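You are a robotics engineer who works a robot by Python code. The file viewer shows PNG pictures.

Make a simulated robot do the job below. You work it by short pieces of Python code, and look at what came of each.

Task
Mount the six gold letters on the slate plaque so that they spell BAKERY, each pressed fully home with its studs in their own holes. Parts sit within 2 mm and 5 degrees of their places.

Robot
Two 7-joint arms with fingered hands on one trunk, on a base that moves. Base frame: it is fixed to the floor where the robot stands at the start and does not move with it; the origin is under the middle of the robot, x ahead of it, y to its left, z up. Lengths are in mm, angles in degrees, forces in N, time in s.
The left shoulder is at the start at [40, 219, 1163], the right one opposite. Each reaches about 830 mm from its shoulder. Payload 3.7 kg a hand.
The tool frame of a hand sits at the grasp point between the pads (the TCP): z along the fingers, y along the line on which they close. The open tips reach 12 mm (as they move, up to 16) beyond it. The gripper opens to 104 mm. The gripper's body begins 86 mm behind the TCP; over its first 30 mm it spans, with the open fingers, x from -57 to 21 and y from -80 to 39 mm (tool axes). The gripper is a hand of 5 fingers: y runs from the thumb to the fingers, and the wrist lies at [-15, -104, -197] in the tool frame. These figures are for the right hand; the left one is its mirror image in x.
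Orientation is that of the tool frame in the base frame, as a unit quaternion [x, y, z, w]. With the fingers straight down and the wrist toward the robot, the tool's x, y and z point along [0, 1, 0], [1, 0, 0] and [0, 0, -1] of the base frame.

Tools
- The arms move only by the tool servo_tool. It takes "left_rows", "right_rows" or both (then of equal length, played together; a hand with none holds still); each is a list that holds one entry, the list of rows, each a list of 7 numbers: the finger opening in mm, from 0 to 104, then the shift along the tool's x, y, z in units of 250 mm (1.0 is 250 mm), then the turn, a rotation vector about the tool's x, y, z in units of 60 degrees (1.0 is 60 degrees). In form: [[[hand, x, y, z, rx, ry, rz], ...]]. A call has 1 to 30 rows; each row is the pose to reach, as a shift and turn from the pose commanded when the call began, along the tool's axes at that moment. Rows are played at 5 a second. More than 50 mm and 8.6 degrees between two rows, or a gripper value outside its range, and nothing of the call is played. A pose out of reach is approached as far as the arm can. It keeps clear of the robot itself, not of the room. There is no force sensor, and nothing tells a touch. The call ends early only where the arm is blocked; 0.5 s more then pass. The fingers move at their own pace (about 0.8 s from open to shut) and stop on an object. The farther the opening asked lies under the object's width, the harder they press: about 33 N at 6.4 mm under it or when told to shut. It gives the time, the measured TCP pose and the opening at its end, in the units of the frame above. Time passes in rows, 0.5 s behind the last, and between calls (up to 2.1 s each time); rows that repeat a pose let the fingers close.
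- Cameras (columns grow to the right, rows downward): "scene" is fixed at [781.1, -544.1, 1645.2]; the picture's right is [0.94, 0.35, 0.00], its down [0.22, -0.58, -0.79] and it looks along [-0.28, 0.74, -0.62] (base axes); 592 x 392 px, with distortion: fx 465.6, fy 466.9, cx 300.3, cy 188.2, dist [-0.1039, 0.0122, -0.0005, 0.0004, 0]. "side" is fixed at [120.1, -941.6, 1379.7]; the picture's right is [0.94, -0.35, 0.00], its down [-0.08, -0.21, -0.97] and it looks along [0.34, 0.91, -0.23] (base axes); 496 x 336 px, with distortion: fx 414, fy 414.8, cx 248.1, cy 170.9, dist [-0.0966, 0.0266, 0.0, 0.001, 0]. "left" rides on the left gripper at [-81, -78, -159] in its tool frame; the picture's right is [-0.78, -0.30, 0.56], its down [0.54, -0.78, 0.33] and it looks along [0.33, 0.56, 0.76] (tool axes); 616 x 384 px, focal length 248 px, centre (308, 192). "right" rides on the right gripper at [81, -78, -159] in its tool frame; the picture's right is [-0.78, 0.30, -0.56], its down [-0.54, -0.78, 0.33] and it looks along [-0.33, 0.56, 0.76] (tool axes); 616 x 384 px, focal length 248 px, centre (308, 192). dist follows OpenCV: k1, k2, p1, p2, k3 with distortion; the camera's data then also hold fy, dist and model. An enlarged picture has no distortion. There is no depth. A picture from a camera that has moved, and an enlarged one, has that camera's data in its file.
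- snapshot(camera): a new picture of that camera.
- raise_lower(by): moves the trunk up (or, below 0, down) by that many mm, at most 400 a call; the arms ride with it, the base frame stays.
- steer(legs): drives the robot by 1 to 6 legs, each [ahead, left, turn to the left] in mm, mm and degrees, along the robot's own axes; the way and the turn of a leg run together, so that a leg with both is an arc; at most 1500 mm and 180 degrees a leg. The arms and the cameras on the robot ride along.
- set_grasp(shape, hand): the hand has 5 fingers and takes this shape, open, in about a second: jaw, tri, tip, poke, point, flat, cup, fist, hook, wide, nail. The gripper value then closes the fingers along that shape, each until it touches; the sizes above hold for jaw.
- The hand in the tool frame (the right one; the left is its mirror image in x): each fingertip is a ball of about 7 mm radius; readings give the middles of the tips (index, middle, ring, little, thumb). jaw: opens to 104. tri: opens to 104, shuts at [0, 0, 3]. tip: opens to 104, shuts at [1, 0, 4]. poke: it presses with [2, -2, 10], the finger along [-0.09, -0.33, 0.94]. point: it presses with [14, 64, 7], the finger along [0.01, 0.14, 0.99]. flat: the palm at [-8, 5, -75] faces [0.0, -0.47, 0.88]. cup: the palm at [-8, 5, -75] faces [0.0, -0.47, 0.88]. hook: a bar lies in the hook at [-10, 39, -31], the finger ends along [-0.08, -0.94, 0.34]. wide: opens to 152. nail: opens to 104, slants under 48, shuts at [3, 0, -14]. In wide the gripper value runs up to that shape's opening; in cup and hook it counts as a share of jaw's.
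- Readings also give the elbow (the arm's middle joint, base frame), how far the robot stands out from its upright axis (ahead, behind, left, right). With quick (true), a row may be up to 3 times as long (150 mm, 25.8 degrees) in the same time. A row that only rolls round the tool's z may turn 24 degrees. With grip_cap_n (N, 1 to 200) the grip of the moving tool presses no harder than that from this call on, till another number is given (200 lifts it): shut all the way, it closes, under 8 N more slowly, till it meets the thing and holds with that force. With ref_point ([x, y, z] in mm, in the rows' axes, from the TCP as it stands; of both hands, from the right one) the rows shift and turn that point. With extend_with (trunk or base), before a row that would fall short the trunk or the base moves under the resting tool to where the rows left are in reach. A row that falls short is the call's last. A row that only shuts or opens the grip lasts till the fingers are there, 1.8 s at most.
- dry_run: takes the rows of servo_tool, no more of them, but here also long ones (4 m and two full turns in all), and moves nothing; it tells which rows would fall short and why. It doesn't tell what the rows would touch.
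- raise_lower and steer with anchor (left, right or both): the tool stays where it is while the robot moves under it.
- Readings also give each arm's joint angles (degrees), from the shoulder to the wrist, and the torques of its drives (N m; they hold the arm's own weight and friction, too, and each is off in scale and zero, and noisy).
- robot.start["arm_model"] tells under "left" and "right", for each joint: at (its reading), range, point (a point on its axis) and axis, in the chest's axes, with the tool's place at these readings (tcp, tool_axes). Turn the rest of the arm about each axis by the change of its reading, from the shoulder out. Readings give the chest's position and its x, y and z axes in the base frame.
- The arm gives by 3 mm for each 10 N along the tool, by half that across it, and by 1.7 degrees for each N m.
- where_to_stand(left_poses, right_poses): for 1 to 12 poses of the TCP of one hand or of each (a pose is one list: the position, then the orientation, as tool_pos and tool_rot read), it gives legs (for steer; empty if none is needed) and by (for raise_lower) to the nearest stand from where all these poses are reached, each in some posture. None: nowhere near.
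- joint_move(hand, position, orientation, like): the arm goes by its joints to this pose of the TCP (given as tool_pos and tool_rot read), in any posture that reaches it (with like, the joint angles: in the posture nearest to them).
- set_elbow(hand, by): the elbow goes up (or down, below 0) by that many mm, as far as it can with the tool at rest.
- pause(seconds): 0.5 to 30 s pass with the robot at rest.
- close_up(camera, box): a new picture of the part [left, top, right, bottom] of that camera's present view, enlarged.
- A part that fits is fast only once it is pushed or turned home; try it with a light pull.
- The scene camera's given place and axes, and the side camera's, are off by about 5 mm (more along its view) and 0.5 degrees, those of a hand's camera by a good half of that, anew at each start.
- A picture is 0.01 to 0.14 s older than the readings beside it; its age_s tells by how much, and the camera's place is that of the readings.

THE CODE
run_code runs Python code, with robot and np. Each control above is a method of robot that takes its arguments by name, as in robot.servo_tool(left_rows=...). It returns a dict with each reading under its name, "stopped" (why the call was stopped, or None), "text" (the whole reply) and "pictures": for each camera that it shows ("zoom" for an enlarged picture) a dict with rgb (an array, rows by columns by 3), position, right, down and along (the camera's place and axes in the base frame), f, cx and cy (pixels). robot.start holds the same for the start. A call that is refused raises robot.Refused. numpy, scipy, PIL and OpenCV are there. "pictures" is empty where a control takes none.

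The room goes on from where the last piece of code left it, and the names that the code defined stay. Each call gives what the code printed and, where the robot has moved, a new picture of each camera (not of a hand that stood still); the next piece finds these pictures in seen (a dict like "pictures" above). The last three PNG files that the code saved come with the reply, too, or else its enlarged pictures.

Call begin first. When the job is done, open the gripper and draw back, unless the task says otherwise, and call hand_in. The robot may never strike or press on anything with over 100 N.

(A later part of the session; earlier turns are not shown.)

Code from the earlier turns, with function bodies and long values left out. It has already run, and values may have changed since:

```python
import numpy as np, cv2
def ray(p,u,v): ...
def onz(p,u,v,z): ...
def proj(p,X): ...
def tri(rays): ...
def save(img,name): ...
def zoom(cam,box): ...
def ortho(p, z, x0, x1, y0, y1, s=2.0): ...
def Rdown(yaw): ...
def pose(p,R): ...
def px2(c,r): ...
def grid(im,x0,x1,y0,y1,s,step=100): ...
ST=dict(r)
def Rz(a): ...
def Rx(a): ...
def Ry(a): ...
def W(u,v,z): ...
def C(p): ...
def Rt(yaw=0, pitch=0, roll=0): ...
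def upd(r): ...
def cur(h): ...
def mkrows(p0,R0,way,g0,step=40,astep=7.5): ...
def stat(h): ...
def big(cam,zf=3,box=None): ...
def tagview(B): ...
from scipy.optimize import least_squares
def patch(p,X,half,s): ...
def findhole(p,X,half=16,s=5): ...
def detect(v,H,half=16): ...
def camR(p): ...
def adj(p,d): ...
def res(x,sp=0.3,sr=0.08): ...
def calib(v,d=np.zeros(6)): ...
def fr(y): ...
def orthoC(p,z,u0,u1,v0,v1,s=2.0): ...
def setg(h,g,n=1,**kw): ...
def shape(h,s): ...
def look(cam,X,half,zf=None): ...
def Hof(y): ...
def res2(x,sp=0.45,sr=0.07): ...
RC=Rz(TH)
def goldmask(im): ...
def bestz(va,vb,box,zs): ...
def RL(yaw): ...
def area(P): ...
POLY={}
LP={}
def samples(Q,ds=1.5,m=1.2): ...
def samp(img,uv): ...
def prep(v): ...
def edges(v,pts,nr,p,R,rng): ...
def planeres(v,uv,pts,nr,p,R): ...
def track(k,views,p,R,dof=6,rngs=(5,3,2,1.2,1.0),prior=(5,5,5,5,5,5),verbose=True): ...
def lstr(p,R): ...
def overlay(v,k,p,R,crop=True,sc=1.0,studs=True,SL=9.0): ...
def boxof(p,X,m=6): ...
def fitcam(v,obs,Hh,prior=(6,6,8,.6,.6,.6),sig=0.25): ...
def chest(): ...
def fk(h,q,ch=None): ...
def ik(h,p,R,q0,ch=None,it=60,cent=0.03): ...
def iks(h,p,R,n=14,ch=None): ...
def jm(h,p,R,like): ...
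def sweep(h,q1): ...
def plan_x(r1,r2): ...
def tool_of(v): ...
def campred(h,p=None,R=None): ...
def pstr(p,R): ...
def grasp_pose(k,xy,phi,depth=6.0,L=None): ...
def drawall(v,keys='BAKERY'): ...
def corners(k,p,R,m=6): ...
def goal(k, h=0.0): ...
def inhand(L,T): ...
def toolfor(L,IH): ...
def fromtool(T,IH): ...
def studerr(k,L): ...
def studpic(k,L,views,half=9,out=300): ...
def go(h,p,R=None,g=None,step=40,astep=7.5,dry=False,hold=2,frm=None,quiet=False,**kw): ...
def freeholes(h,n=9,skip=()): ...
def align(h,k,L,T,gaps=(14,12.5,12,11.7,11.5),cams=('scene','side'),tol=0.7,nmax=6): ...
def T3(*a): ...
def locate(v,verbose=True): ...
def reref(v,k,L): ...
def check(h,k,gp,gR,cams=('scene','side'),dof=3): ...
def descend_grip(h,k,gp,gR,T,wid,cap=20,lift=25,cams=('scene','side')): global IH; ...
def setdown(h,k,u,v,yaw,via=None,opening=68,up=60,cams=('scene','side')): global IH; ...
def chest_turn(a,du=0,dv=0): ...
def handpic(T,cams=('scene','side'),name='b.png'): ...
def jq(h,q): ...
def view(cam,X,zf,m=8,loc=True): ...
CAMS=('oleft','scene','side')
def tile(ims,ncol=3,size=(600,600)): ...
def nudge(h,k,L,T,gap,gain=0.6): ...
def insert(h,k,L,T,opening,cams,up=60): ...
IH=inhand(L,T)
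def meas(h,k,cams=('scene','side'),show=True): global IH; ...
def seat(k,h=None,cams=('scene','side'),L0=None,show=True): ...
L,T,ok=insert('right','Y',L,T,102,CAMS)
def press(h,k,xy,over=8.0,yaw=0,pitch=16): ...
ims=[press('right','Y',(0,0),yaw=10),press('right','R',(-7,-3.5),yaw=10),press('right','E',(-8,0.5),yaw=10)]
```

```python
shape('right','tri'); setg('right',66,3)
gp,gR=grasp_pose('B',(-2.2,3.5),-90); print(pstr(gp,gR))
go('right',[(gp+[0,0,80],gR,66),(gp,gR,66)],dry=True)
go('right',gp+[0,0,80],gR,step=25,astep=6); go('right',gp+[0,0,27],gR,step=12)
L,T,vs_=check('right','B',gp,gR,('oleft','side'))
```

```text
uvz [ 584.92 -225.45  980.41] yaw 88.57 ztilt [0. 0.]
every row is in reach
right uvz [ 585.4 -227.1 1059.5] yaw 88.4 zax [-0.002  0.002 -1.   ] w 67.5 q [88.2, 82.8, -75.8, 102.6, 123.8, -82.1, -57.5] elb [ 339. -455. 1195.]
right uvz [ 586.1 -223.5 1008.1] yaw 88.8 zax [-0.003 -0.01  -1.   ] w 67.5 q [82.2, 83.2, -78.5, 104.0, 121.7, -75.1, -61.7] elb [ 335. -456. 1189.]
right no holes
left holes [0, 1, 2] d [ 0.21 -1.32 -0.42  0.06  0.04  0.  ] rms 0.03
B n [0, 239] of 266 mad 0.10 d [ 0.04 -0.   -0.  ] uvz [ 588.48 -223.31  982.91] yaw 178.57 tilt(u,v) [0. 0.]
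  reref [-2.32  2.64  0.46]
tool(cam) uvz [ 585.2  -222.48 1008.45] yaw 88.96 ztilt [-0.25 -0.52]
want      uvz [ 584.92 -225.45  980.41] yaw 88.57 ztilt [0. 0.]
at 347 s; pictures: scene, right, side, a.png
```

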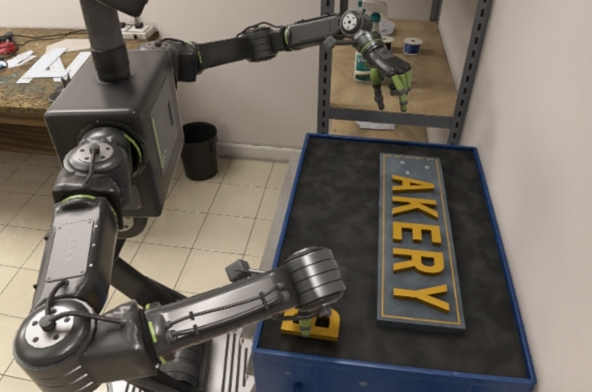

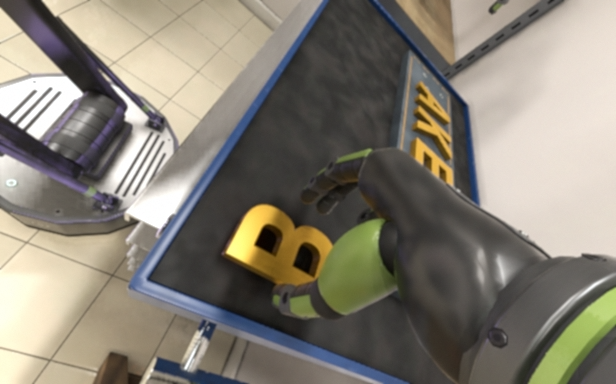

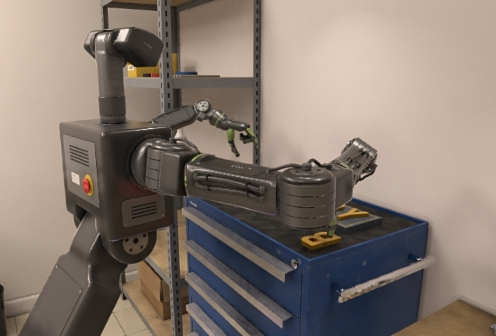

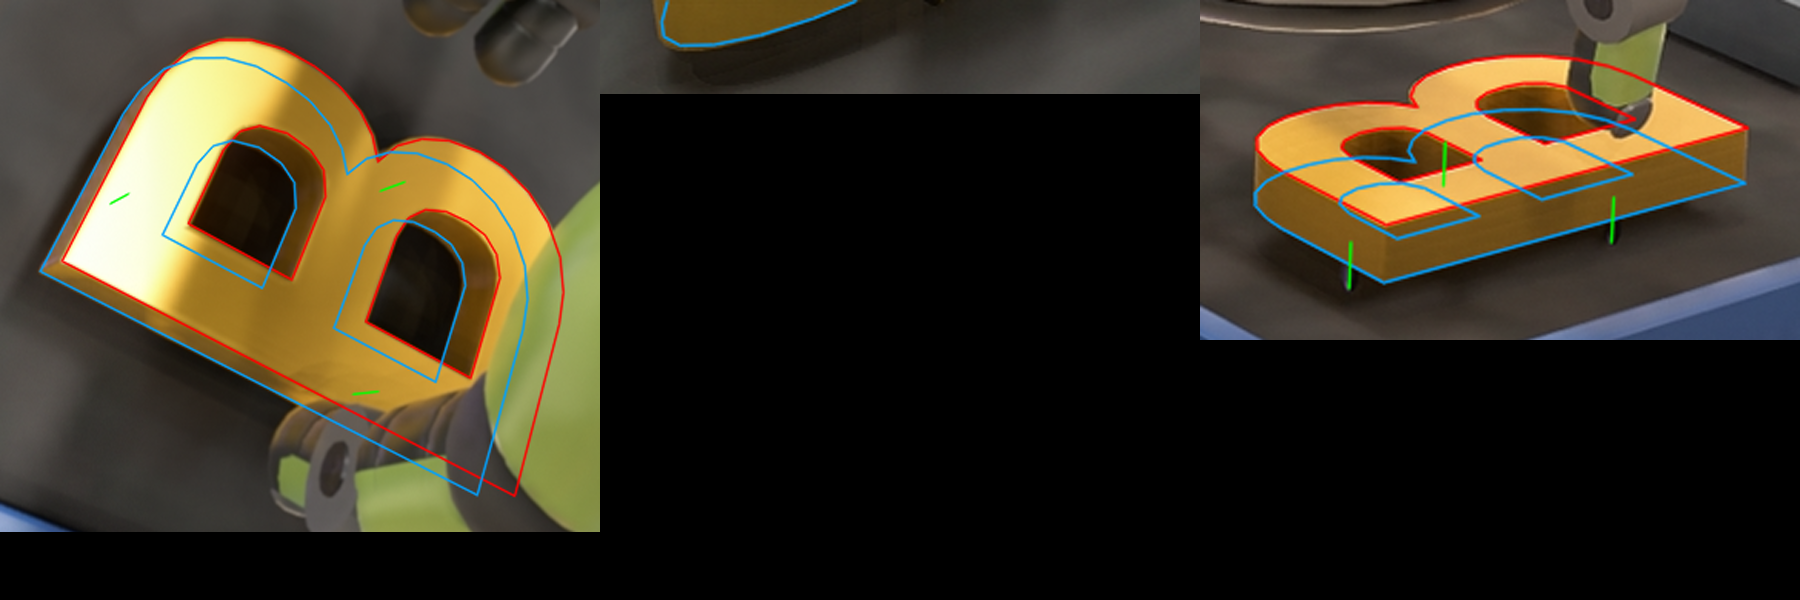

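```python
gp=gp+W(0,1,0.3)
L,T,vs_=descend_grip('right','B',gp,gR,T,52,cams=('scene','side'))
```

```text
right no holes
B n [101, 209] of 266 mad 0.11 d [ 0.1  -0.01  0.02] uvz [ 588.48 -223.24  982.91] yaw 178.60 tilt(u,v) [0. 0.]
  reref [-2.87  2.63 -0.12]
tool(cam) uvz [ 583.25 -223.31  979.85] yaw 88.40 ztilt [0.18 0.06]
want      uvz [ 584.92 -224.45  980.71] yaw 88.57 ztilt [0. 0.]
width 44.2 [[8.4, 29.0, 3.7], [-8.6, 31.4, 3.9], [-25.3, -6.9, -63.9], [-36.2, -7.1, -67.8], [0.6, -31.7, 3.1]]
right uvz [ 585.8 -226.8 1006.3] yaw 88.4 zax [ 0.002  0.002 -1.   ] w 43.9 q [80.7, 84.0, -77.6, 104.2, 122.0, -74.2, -62.3] elb [ 332. -459. 1187.]
right no holes
B n [90, 122] of 266 mad 0.10 d [ 1.19  2.21  0.33 -0.03 -0.57 -1.27] uvz [ 587.14 -224.36 1008.84] yaw 177.13 tilt(u,v) [-0.18 -0.67]
  reref [-2.16  2.4   1.13]
tool(cam) uvz [ 584.75 -224.14 1007.37] yaw 88.39 ztilt [0.17 0.2 ]
want      uvz [ 584.92 -224.45  980.71] yaw 88.57 ztilt [0. 0.]
in hand [-2.41 -0.15 -1.46]
at 354 s; pictures: scene, right, side, a.png
```

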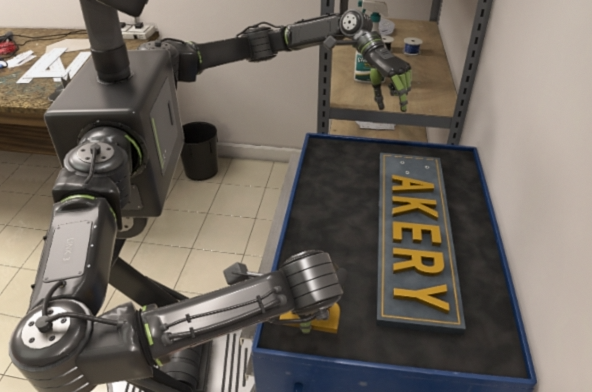

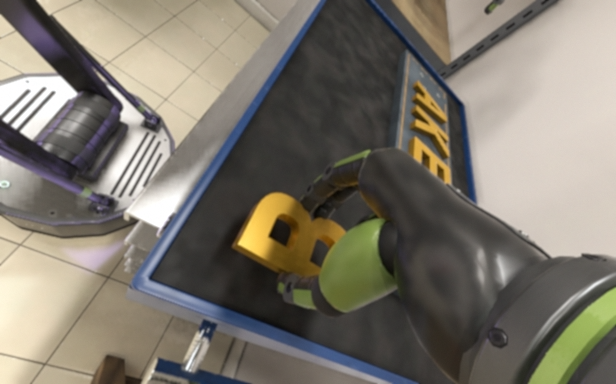

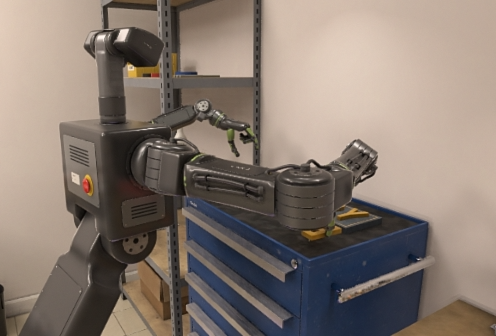

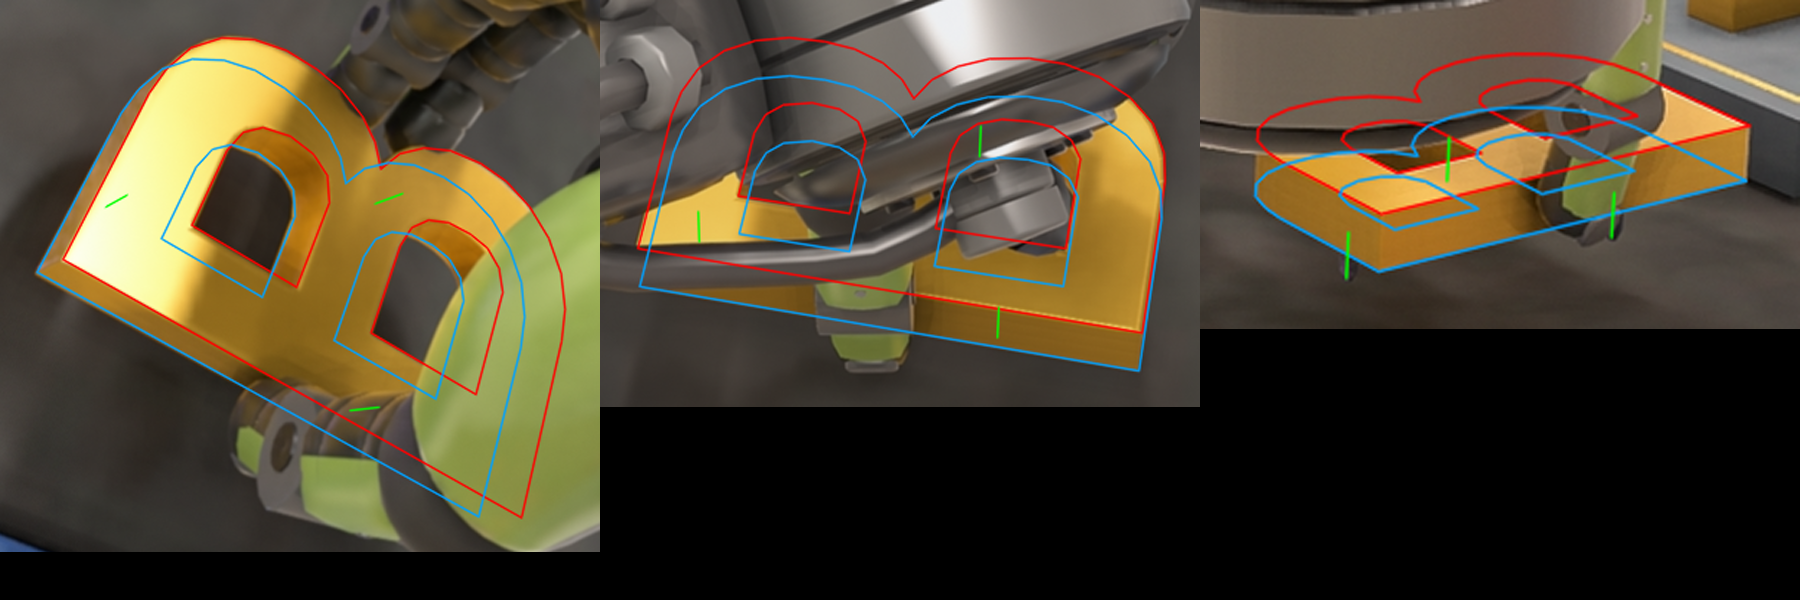

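```python
setdown('right','B',610,60,90,opening=66,up=60,cams=('oleft','side'))
```

```text
right uvz [ 608.9   60.5 1041. ] yaw 1.7 zax [-0.007 -0.001 -1.   ] w 43.7 q [96.6, 29.9, -86.6, 118.5, 61.6, -96.7, 93.8] elb [ 529. -251. 1223.]
right no holes
left holes [0, 1, 2] d [ 0.34 -0.7  -0.13  0.04 -0.02 -0.  ] rms 0.04
B n [256, 191] of 266 mad 0.19 d [-1.78 -0.38 -0.19 -0.05  0.13  0.15] uvz [609.11  59.74 992.36] yaw 90.04 tilt(u,v) [0.08 0.08]
  reref [-0.84 -0.47 -0.13]
tool(cam) uvz [609.27  61.55 991.06] yaw 1.25 ztilt [-0.62 -0.08]
want      uvz [610.08  62.41 981.54] yaw 1.26 ztilt [-0.47 -0.02]
right uvz [ 613.1   61.1 1053. ] yaw 1.2 zax [-0.007 -0.001 -1.   ] w 67.1 q [97.6, 29.5, -85.2, 117.4, 63.1, -97.8, 93.0] elb [ 528. -250. 1224.]
left holes [0, 1, 2] d [ 0.43 -0.74 -0.05  0.04 -0.03  0.  ] rms 0.05
B n [266, 264] of 266 mad 0.20 d [0.72 1.99 0.15] uvz [610.72  61.99 983.  ] yaw 90.15 tilt(u,v) [0. 0.]
B n [266, 265] of 266 mad 0.16 d [ 0.05 -0.   -0.04  0.01 -0.4  -0.01] uvz [610.77  61.98 982.96] yaw 90.14 tilt(u,v) [-0.4  -0.01]
at 366 s; pictures: scene, right, side, a.png
```

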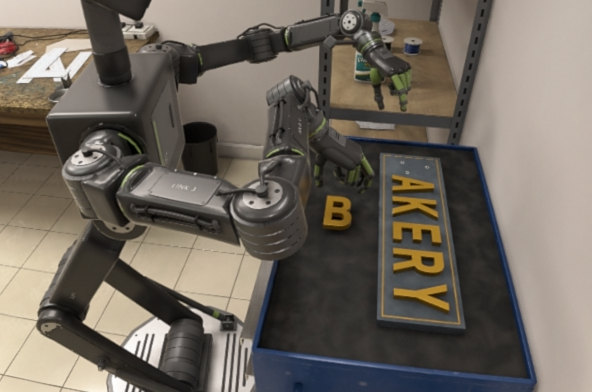

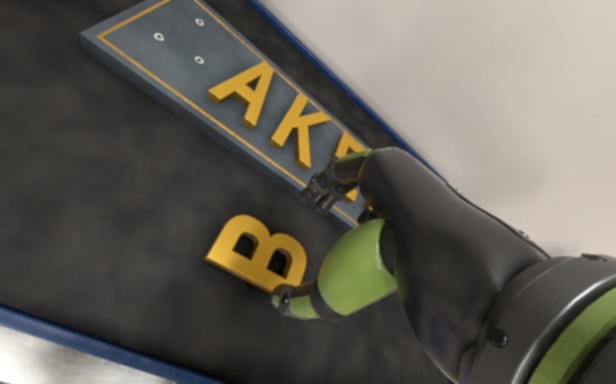

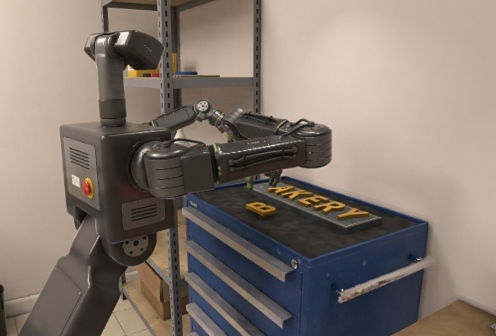

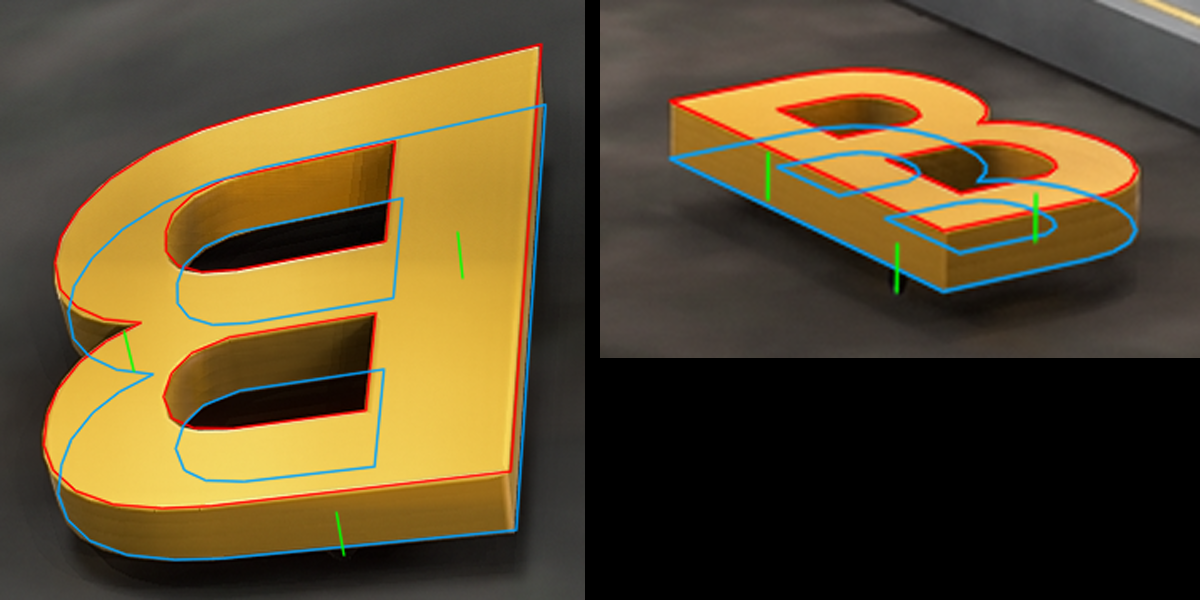

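```python
go('right',[(W(610,0,1120),Rt(15),None),(W(600,-150,1300),Rt(30),None)],step=30)
go('left',W(650,340,1130),Rt(-10),step=25)
r=upd(robot.steer(legs=[[0,0,-20]])); print(r['stopped'],r['robot x, y, heading']); stat('left'); stat('right')
shape('left','tri'); setg('left',66,3)
gp,gR=grasp_pose('B',(-2.2,3.5),-90); print(pstr(gp,gR))
fp,fR=grasp_pose('B',(-2.2,3.5),-90,L=goal('B',5))
go('left',[(gp+[0,0,80],gR,66),(gp,gR,66)],dry=True); go('left',[(fp+[0,0,60],fR,66),(fp,fR,66)],dry=True)
go('left',gp+[0,0,80],gR,step=25,astep=6); go('left',gp+[0,0,27],gR,step=12)
L,T,vs_=check('left','B',gp,gR,('scene','side'))
```

```text
right uvz [ 596.6 -148.6 1301.1] yaw 30.0 zax [ 0.  0. -1.] w 67.1 q [118.0, 58.4, -61.7, 99.4, 99.1, -104.3, 26.6] elb [ 424. -391. 1285.]
left uvz [ 654.7  341.7 1130.4] yaw -9.6 zax [ 0.007 -0.007 -1.   ] w 60.7 q [95.6, 49.3, -71.3, 97.4, 78.7, -79.1, 29.0] elb [ 330.  536. 1219.]
None [135.0, 79.9, 1.7]
left uvz [ 724.5  145.1 1130.1] yaw -30.5 zax [ 0.005 -0.002 -1.   ] w 60.7 q [95.7, 49.1, -71.4, 97.3, 78.6, -79.4, 28.7] elb [ 489.  438. 1214.]
right uvz [ 497.2 -294.2 1300.6] yaw 9.2 zax [ 0.001  0.001 -1.   ] w 67.1 q [118.0, 58.4, -61.7, 99.5, 99.1, -104.3, 26.6] elb [ 253. -459. 1283.]
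uvz [608.51  65.48 980.5 ] yaw 0.15 ztilt [0. 0.]
every row is in reach
every row is in reach
left uvz [ 610.    67.5 1060.8] yaw 0.3 zax [ 0.005  0.004 -1.   ] w 68.3 q [93.6, 35.3, -79.7, 122.3, 61.4, -102.7, 91.7] elb [ 523.  375. 1213.]
left uvz [ 607.2   64.3 1008.4] yaw 0.1 zax [-0.009 -0.005 -1.   ] w 68.3 q [87.4, 35.7, -83.6, 123.7, 54.1, -99.3, 94.3] elb [ 526.  374. 1179.]
left no holes
B n [266, 255] of 266 mad 0.20 d [ 0.3  -0.01  0.04] uvz [611.02  61.98 983.  ] yaw 90.19 tilt(u,v) [0. 0.]
  reref [-0.81  0.41 -1.66]
tool(cam) uvz [ 606.98   64.48 1008.72] yaw 0.21 ztilt [-0.32 -0.37]
want      uvz [608.51  65.48 980.5 ] yaw 0.15 ztilt [0. 0.]
at 380 s; pictures: scene, right, left, side, a.png
```

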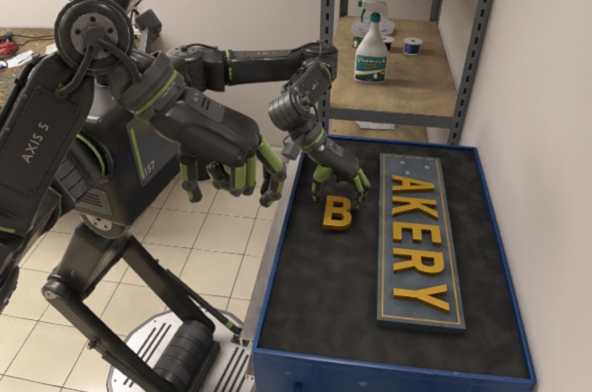

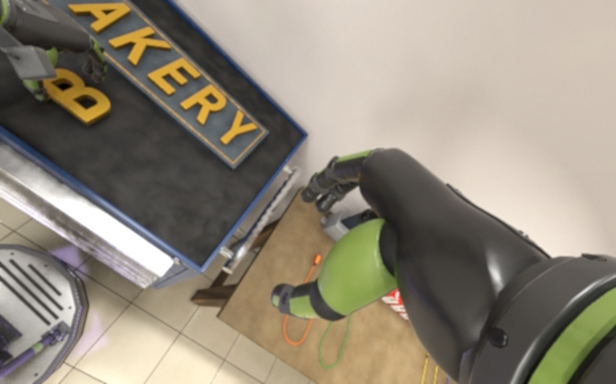

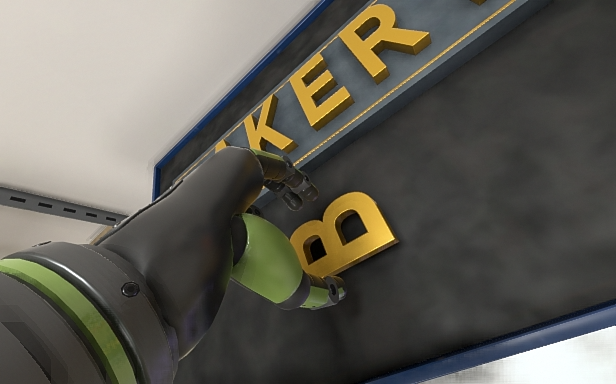

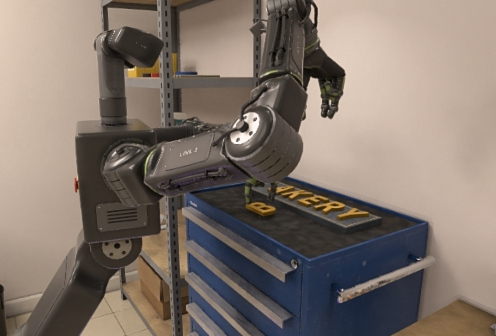

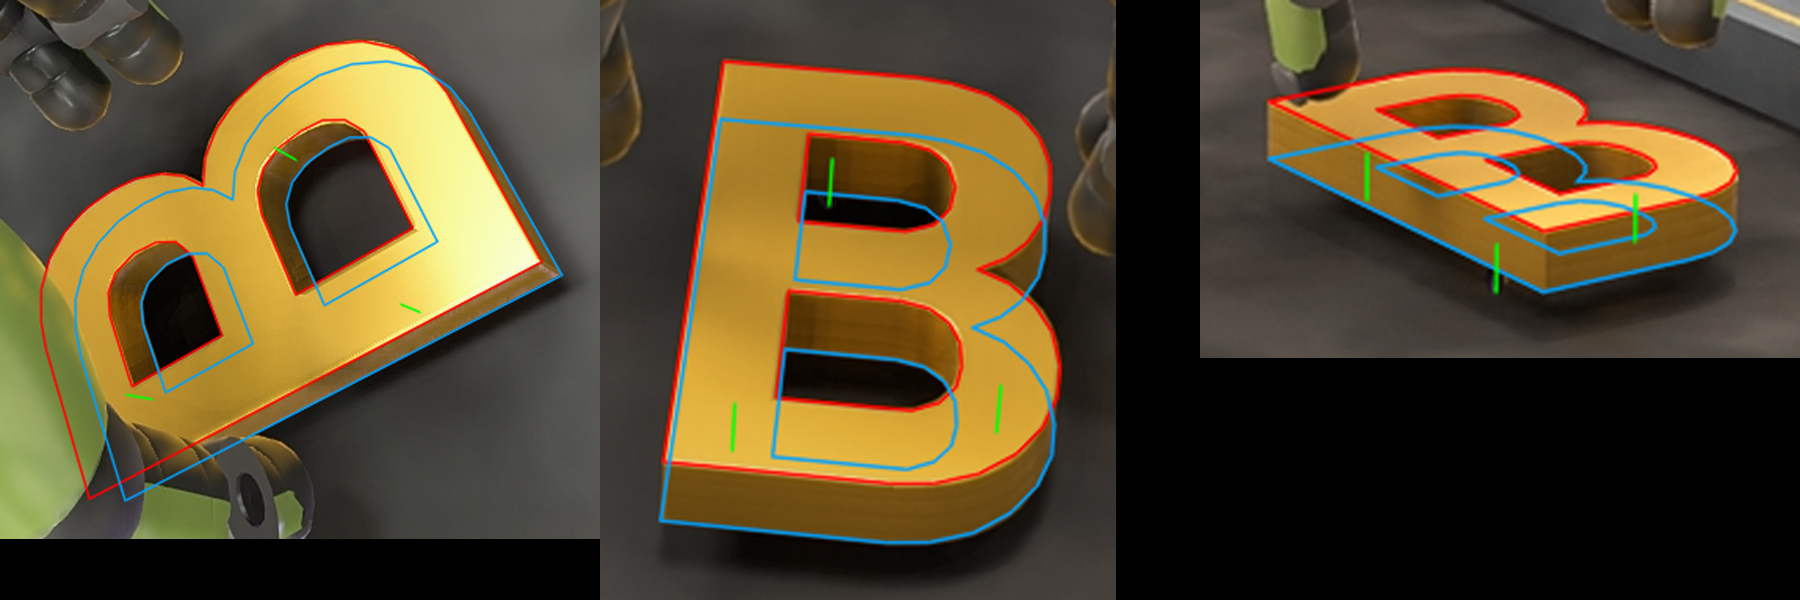

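```python
LP['B']=L; gp,gR=grasp_pose('B',(-2.2,3.0),-90)
L,T,vs_=descend_grip('left','B',gp,gR,T,52,cams=('scene','side'))
tp,tR=toolfor(goal('B',20),IH); p,R=cur('left'); q=ST['left_joint angles']
for t in np.linspace(0,1,6):
    q,e,m,el=ik('left',p+[0,0,45]+(tp+[0,0,40]-p-[0,0,45])*t,Rt(-90*t),q,cent=0.0); print(q.round(),round(e,1),el.round())
```

```text
left no holes
B n [266, 235] of 266 mad 0.11 d [-0.03  0.02 -0.07] uvz [611.    61.99 983.  ] yaw 90.12 tilt(u,v) [0. 0.]
  reref [ 0.24 -0.24 -0.16]
tool(cam) uvz [606.84  64.74 980.18] yaw 0.16 ztilt [-0.05  0.27]
want      uvz [608.81  64.97 980.5 ] yaw 0.19 ztilt [0. 0.]
width 44.5 [[-8.2, 32.3, 4.3], [8.3, 28.9, 4.2], [25.2, -7.4, -63.0], [35.7, -8.0, -68.0], [0.4, -31.2, 3.1]]
left uvz [ 610.3   65.2 1003.8] yaw 0.2 zax [-0.002 -0.001 -1.   ] w 44.5 q [87.2, 35.7, -84.4, 123.5, 53.1, -98.8, 94.4] elb [ 529.  369. 1181.]
left no holes
B n [261, 205] of 266 mad 0.12 d [-1.92  0.19  2.38  1.99  0.27 -0.23] uvz [ 610.53   62.47 1008.69] yaw 89.87 tilt(u,v) [ 0.36 -1.92]
  reref [-0.41  0.01 -0.12]
tool(cam) uvz [ 609.31   64.38 1005.34] yaw 0.19 ztilt [-0.02 -0.16]
want      uvz [608.81  64.97 980.5 ] yaw 0.19 ztilt [0. 0.]
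in hand [-1.93  1.21 -3.34]
[  92.   35.  -80.  122.   59. -101.   92.] 0.0 [ 528.  370. 1203.]
[ 90.  48. -79. 120.  62. -83.  64.] 0.0 [ 495.  433. 1196.]
[ 88.  56. -77. 112.  74. -69.  32.] 0.0 [ 468.  468. 1190.]
[ 87.  58. -75.  97.  93. -65.  -4.] 0.0 [ 461.  476. 1187.]
[ 86.  54. -73.  78. 108. -74. -39.] 0.0 [ 476.  459. 1183.]
[ 88.  44. -72.  50. 113. -90. -71.] 0.0 [ 509.  411. 1190.]
at 386 s; pictures: scene, left, side, a.png
```

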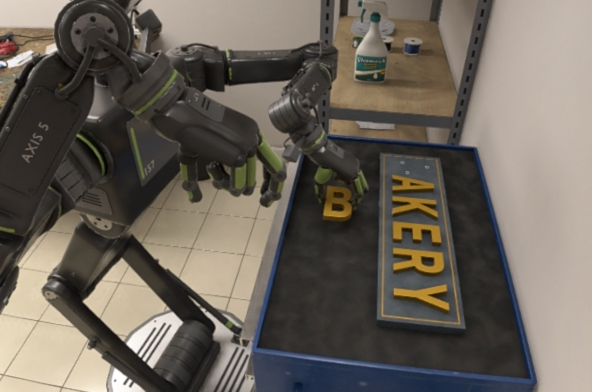

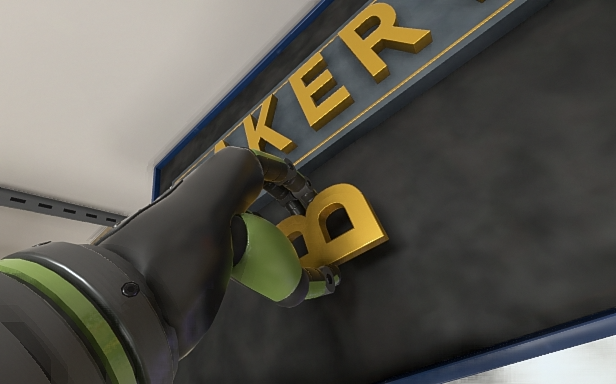

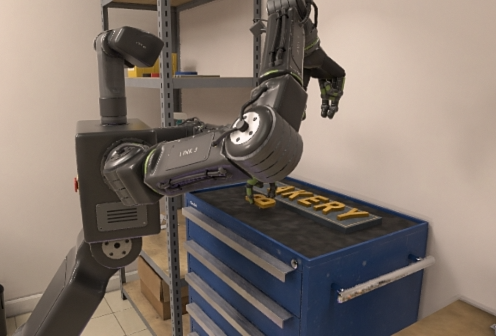

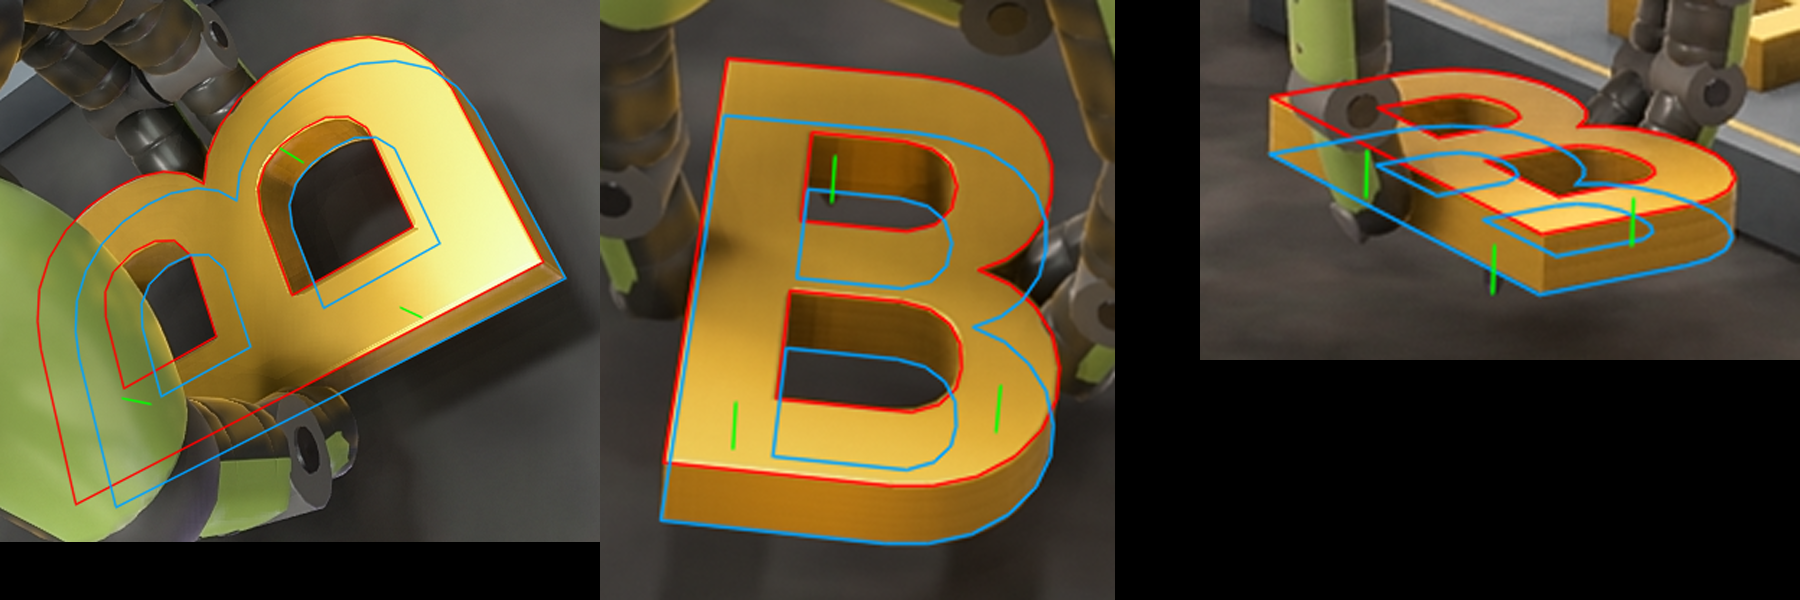

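```python
go('left',p+[0,0,48],R,step=15,quiet=True)
go('left',tp+[0,0,40],tR,step=22,astep=6)
go('left',tp,tR,step=10)
L,T,vs_=meas('left','B',('scene','side'))
```

```text
left uvz [ 775.4  246.9 1048.5] yaw -89.7 zax [-0.035 -0.006 -0.999] w 44.2 q [86.8, 42.0, -67.0, 47.8, 110.3, -93.5, -69.0] elb [ 513.  406. 1183.]
left uvz [ 776.1  249.5 1009.3] yaw -89.5 zax [-0.035 -0.004 -0.999] w 44.0 q [82.3, 42.8, -67.9, 48.7, 110.9, -89.4, -71.7] elb [ 506.  411. 1169.]
left no holes
B n [172, 4] of 266 mad 0.10 d [-0.05 -1.8   0.65 -1.1   0.68 -0.57] uvz [ 772.86  246.96 1013.44] yaw -0.51 tilt(u,v) [ 1.01 -0.66]
  reref [-1.59 -0.26  0.52]
B n [185, 173, 5] of 266 mad 0.10 d [-0.01 -0.01  0.01 -0.11 -0.02  0.26] uvz [ 772.85  246.97 1013.45] yaw -0.24 tilt(u,v) [ 1.12 -0.65]
stud tip errors (u,v,height) [[-1.4, -0.72, 9.88], [-1.34, -0.46, 11.18], [-1.52, -0.5, 10.53]] IH [-2.15  0.89 -3.47]
at 393 s; pictures: scene, left, side, a.png, b.png
```

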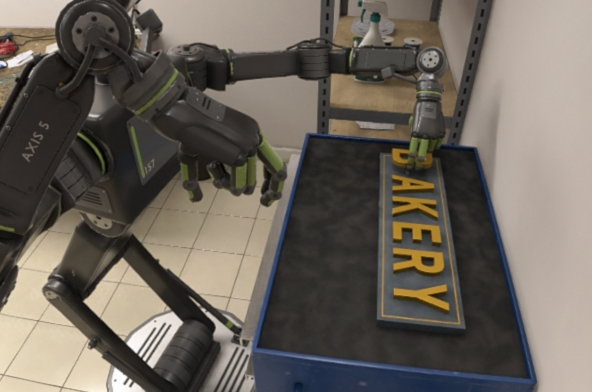

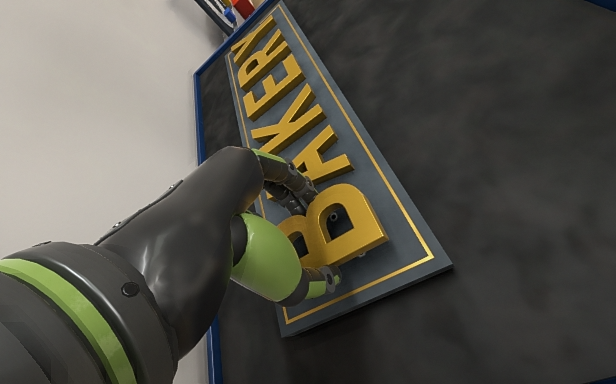

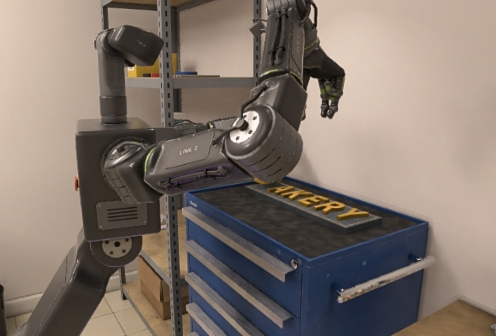

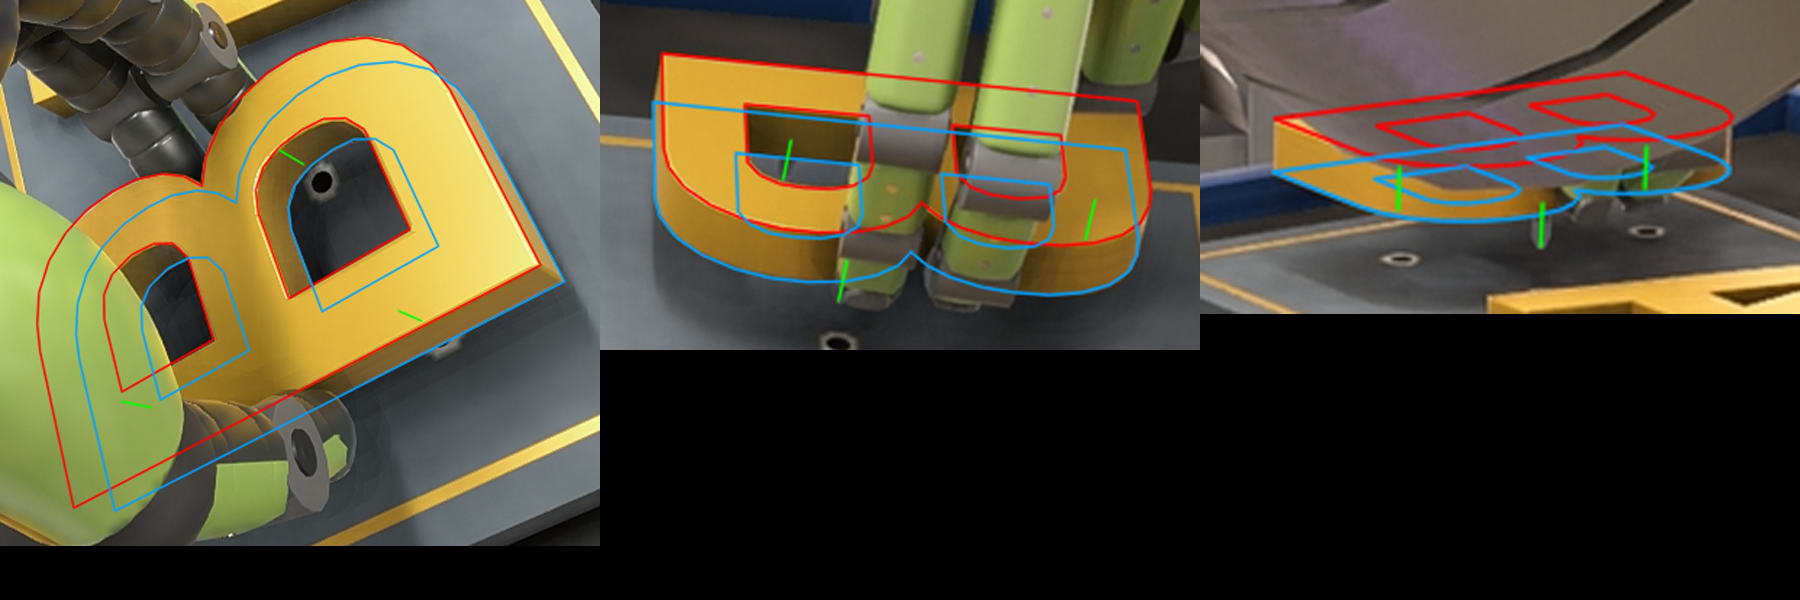

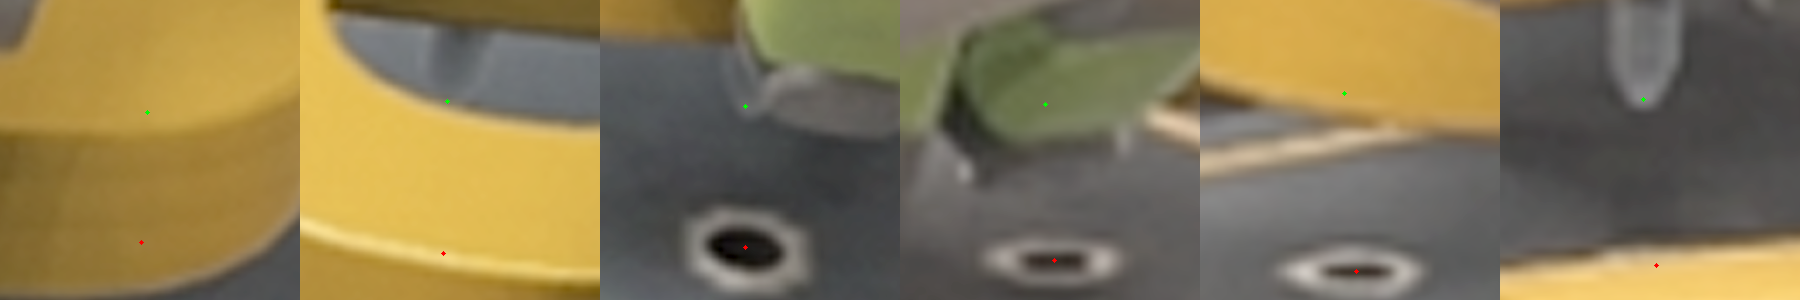

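```python
go('right',W(520,-260,1420),Rt(10),step=30)
def locate_letters(v,keys,verbose=True):
    d=np.zeros(6); Sm={k:samples(POLY[k])[:2] for k in keys}; prior=np.array([1.5,1.5,1.5,.08,.08,.08])
    for rng in (4,3,2,1.2,1):
        q=adj(v,d); prep(v); q['fl']=v['fl']; E={k:edges(q,*Sm[k],*LP[k],rng) for k in keys}
        def f(d):
            q=adj(v,d); return np.concatenate([planeres(q,E[k][2][E[k][1]],Sm[k][0][E[k][1]],Sm[k][1][E[k][1]],*LP[k]) for k in keys]+[1.0*d/prior])
        s=least_squares(f,d,loss='cauchy',f_scale=max(0.25,rng/6)); d=s.x
    if verbose: print('  by letters',[int(E[k][1].sum()) for k in keys],d.round(2),'mad %.2f'%np.median(np.abs(s.fun)))
    q=adj(v,d); q['located']=True; return q
def meas(h,k,cams=('scene','side'),show=True,refs='AKE'):
    global IH
    LP[k]=fromtool(cur(h),IH)
    vl=view(h,np.vstack([corners(k,*LP[k])]+[corners(n,*LP[n],0) for n in refs]),3,loc=False); vl=locate_letters(vl,refs)
    T=tool_of(vl); LP[k]=fromtool(T,IH)
    vs=[view(c,corners(k,*LP[k],8),6) for c in cams]
    track(k,vs,*LP[k],dof=6,rngs=(2.5,1.5,1.2,1))
    L=track(k,[vl]+vs,*LP[k],dof=6,rngs=(2.5,1.5,1.2,1))
    LP[k]=L; IH=inhand(L,T)
    print('stud tip errors (u,v,height)',studerr(k,L).round(2).tolist(),'IH',IH[0].round(2))
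    if show:
        save(tile([overlay(v,k,*L,SL=10) for v in [vl]+vs],1+len(vs)),'a.png'); save(studpic(k,L,[vl]+vs),'b.png')
    return L,T,[vl]+vs
L,T,vs_=meas('left','B')
```

```text
right uvz [ 521.8 -259.3 1423.4] yaw 9.9 zax [-0.003  0.    -1.   ] w 67.1 q [138.6, 40.6, -76.5, 71.2, 103.8, -107.3, 19.5] elb [ 273. -389. 1384.]
  by letters [156, 261, 268] [ 1.67 -1.37 -1.82 -0.15 -0.1  -0.06] mad 0.11
B n [174, 104] of 266 mad 0.11 d [ 0.68  0.45 -0.53  0.01 -0.12 -0.51] uvz [ 772.86  247.22 1013.72] yaw -0.60 tilt(u,v) [ 1.02 -0.58]
B n [186, 171, 111] of 266 mad 0.15 d [ 0.37  0.37 -0.65 -0.11 -0.12 -0.14] uvz [ 772.78  247.53 1013.6 ] yaw -0.23 tilt(u,v) [ 1.13 -0.58]
stud tip errors (u,v,height) [[-1.48, -0.18, 10.01], [-1.43, 0.06, 11.31], [-1.6, 0.02, 10.71]] IH [-1.77  1.26 -2.82]
at 395 s; pictures: scene, right, side, a.png, b.png
```

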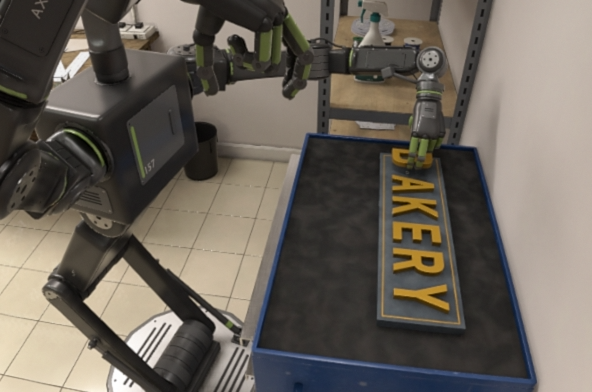

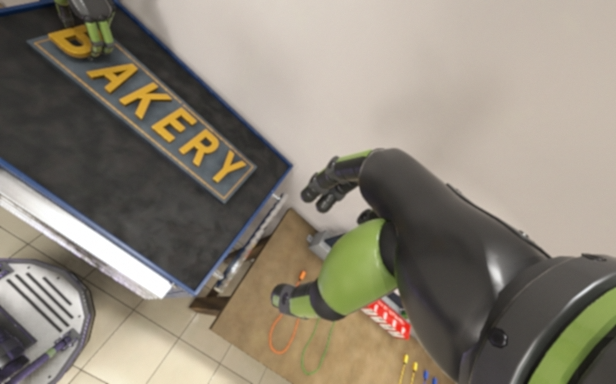

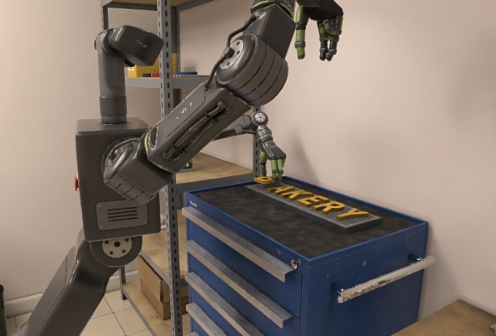

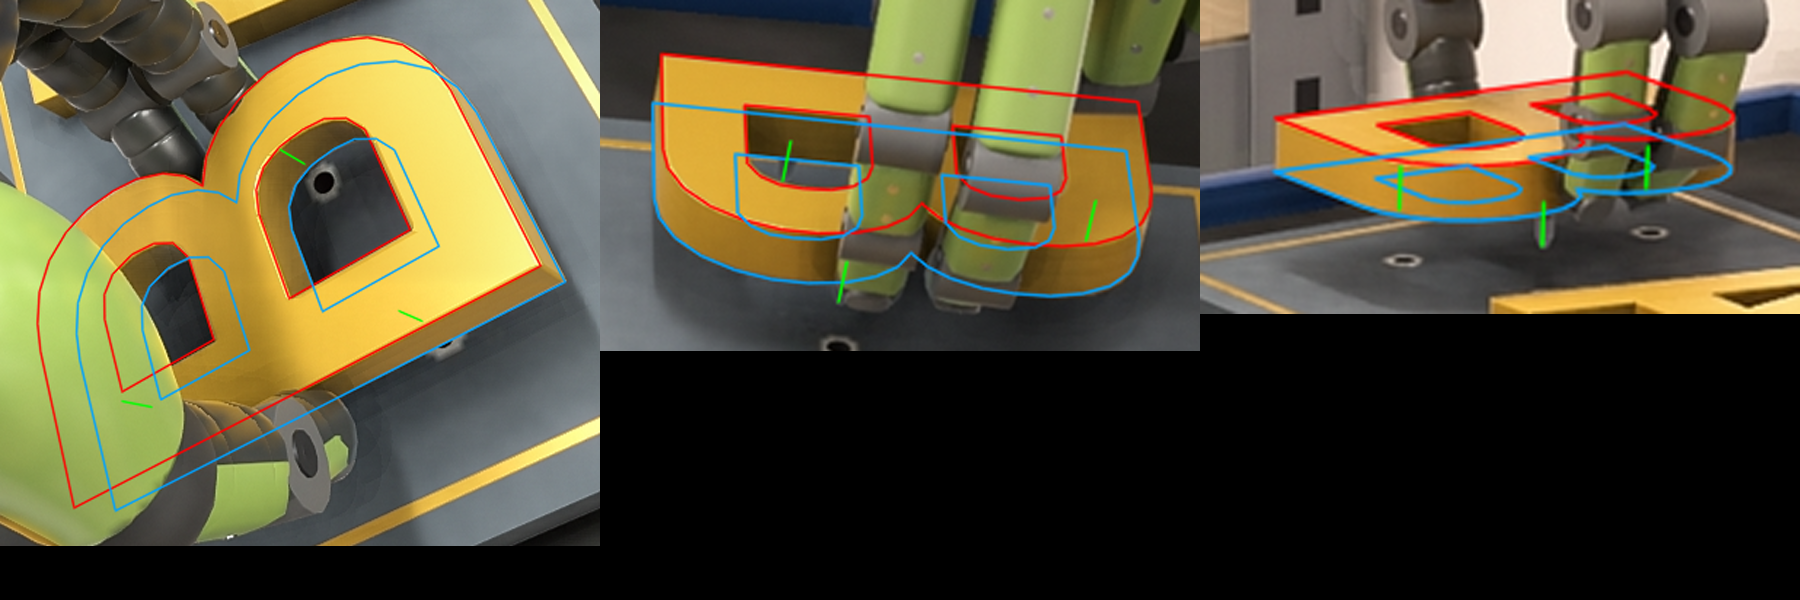

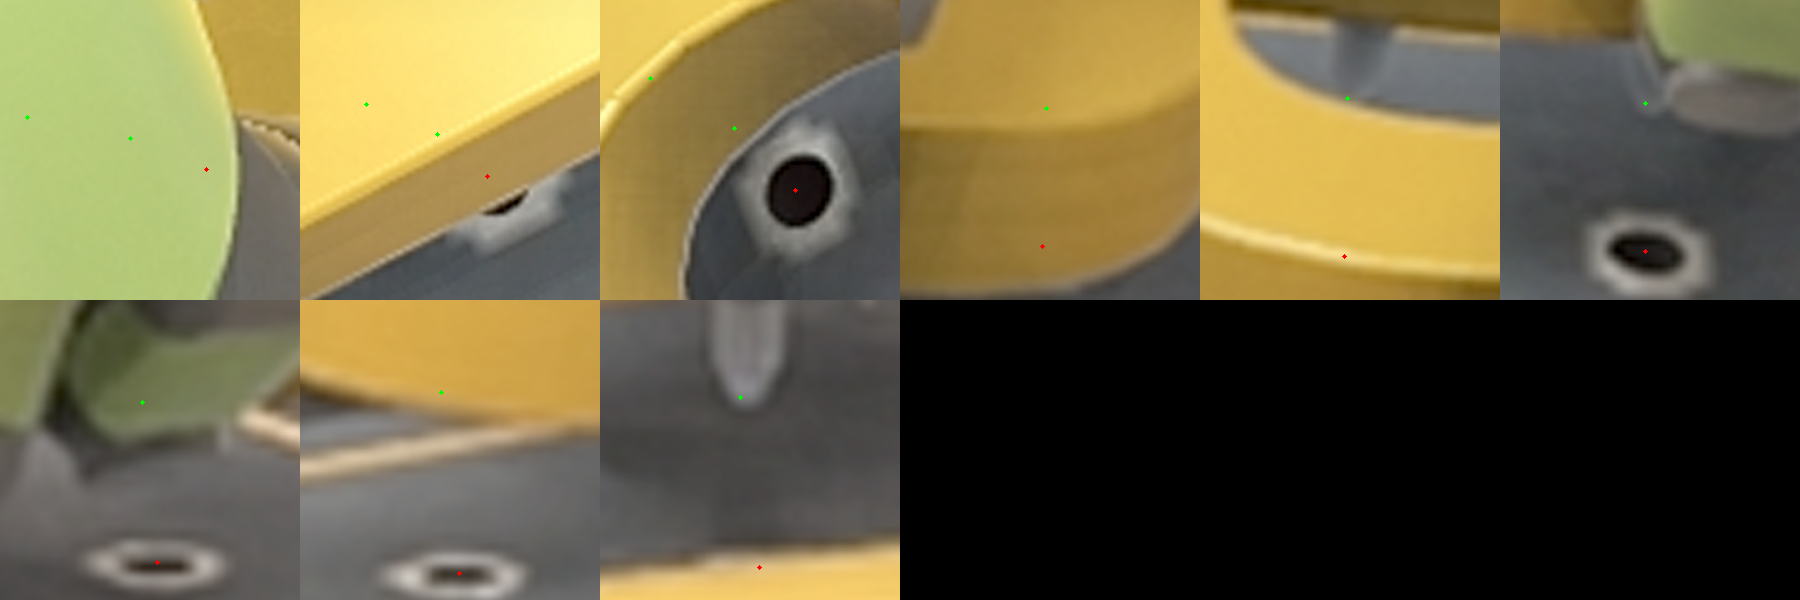

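```python
L,T=align('left','B',L,T,gaps=(14,12.5,12.2,12,12),cams=('scene','side'),tol=0.8,nmax=4)
```

```text
by letters [155, 265, 268] [ 1.04 -1.6  -0.73 -0.11 -0.01  0.  ] mad 0.11
B n [171, 113] of 266 mad 0.11 d [ 0.13 -0.1   0.2   0.1  -0.07 -0.32] uvz [ 772.69  249.14 1007.79] yaw -0.61 tilt(u,v) [ 0.27 -0.06]
B n [187, 174, 114] of 266 mad 0.10 d [-0.08 -0.12  0.13 -0.01 -0.06  0.06] uvz [ 772.67  249.36 1007.72] yaw -0.22 tilt(u,v) [ 0.38 -0.08]
stud tip errors (u,v,height) [[-1.3, 1.47, 4.57], [-1.26, 1.7, 4.99], [-1.41, 1.66, 4.86]] IH [-1.89  1.18 -2.95]
  by letters [156, 265, 268] [ 1.14 -1.33 -0.04 -0.21 -0.14  0.  ] mad 0.19
B n [175, 113] of 266 mad 0.10 d [ 0.25 -0.58  0.06 -0.05 -0.04  1.06] uvz [ 772.83  247.74 1004.4 ] yaw 0.86 tilt(u,v) [-0.02 -0.11]
B n [186, 174, 120] of 266 mad 0.11 d [-0.09 -0.58 -0.08 -0.05 -0.08  1.26] uvz [ 772.83  248.08 1004.26] yaw 1.06 tilt(u,v) [-0.02 -0.07]
stud tip errors (u,v,height) [[-1.21, 1.09, 1.39], [-1.38, -0.03, 1.38], [-0.64, 0.16, 1.33]] IH [-2.46  1.08 -2.86]
  by letters [156, 263, 268] [ 0.83 -2.07  0.18 -0.09 -0.18  0.03] mad 0.19
B n [172, 112] of 266 mad 0.10 d [ 0.51  0.46  0.11  0.08  0.02 -1.24] uvz [ 774.39  246.79 1004.63] yaw -0.69 tilt(u,v) [-0.07  0.4 ]
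B n [187, 172, 114] of 266 mad 0.11 d [ 0.09  0.48 -0.05  0.06  0.08 -0.91] uvz [ 774.41  247.21 1004.47] yaw -0.36 tilt(u,v) [-0.05  0.34]
stud tip errors (u,v,height) [[0.63, -0.94, 1.54], [0.69, -0.56, 1.43], [0.44, -0.63, 1.68]] IH [-1.98  1.16 -2.82]
  by letters [156, 266, 268] [ 0.76 -1.12 -0.11 -0.1  -0.14  0.  ] mad 0.15
B n [170, 120] of 266 mad 0.12 d [ 0.17 -0.    0.13  0.02 -0.05 -0.38] uvz [ 773.6   248.31 1003.86] yaw -0.73 tilt(u,v) [ 0.06 -0.09]
B n [187, 171, 122] of 266 mad 0.11 d [-0.05 -0.02  0.05 -0.05 -0.07 -0.04] uvz [ 773.59  248.53 1003.78] yaw -0.39 tilt(u,v) [ 0.13 -0.07]
stud tip errors (u,v,height) [[-0.26, 0.52, 0.8], [-0.19, 0.92, 0.95], [-0.46, 0.86, 0.88]] IH [-2.    1.1  -2.87]
at 400 s; pictures: scene, left, side, a.png, b.png
```

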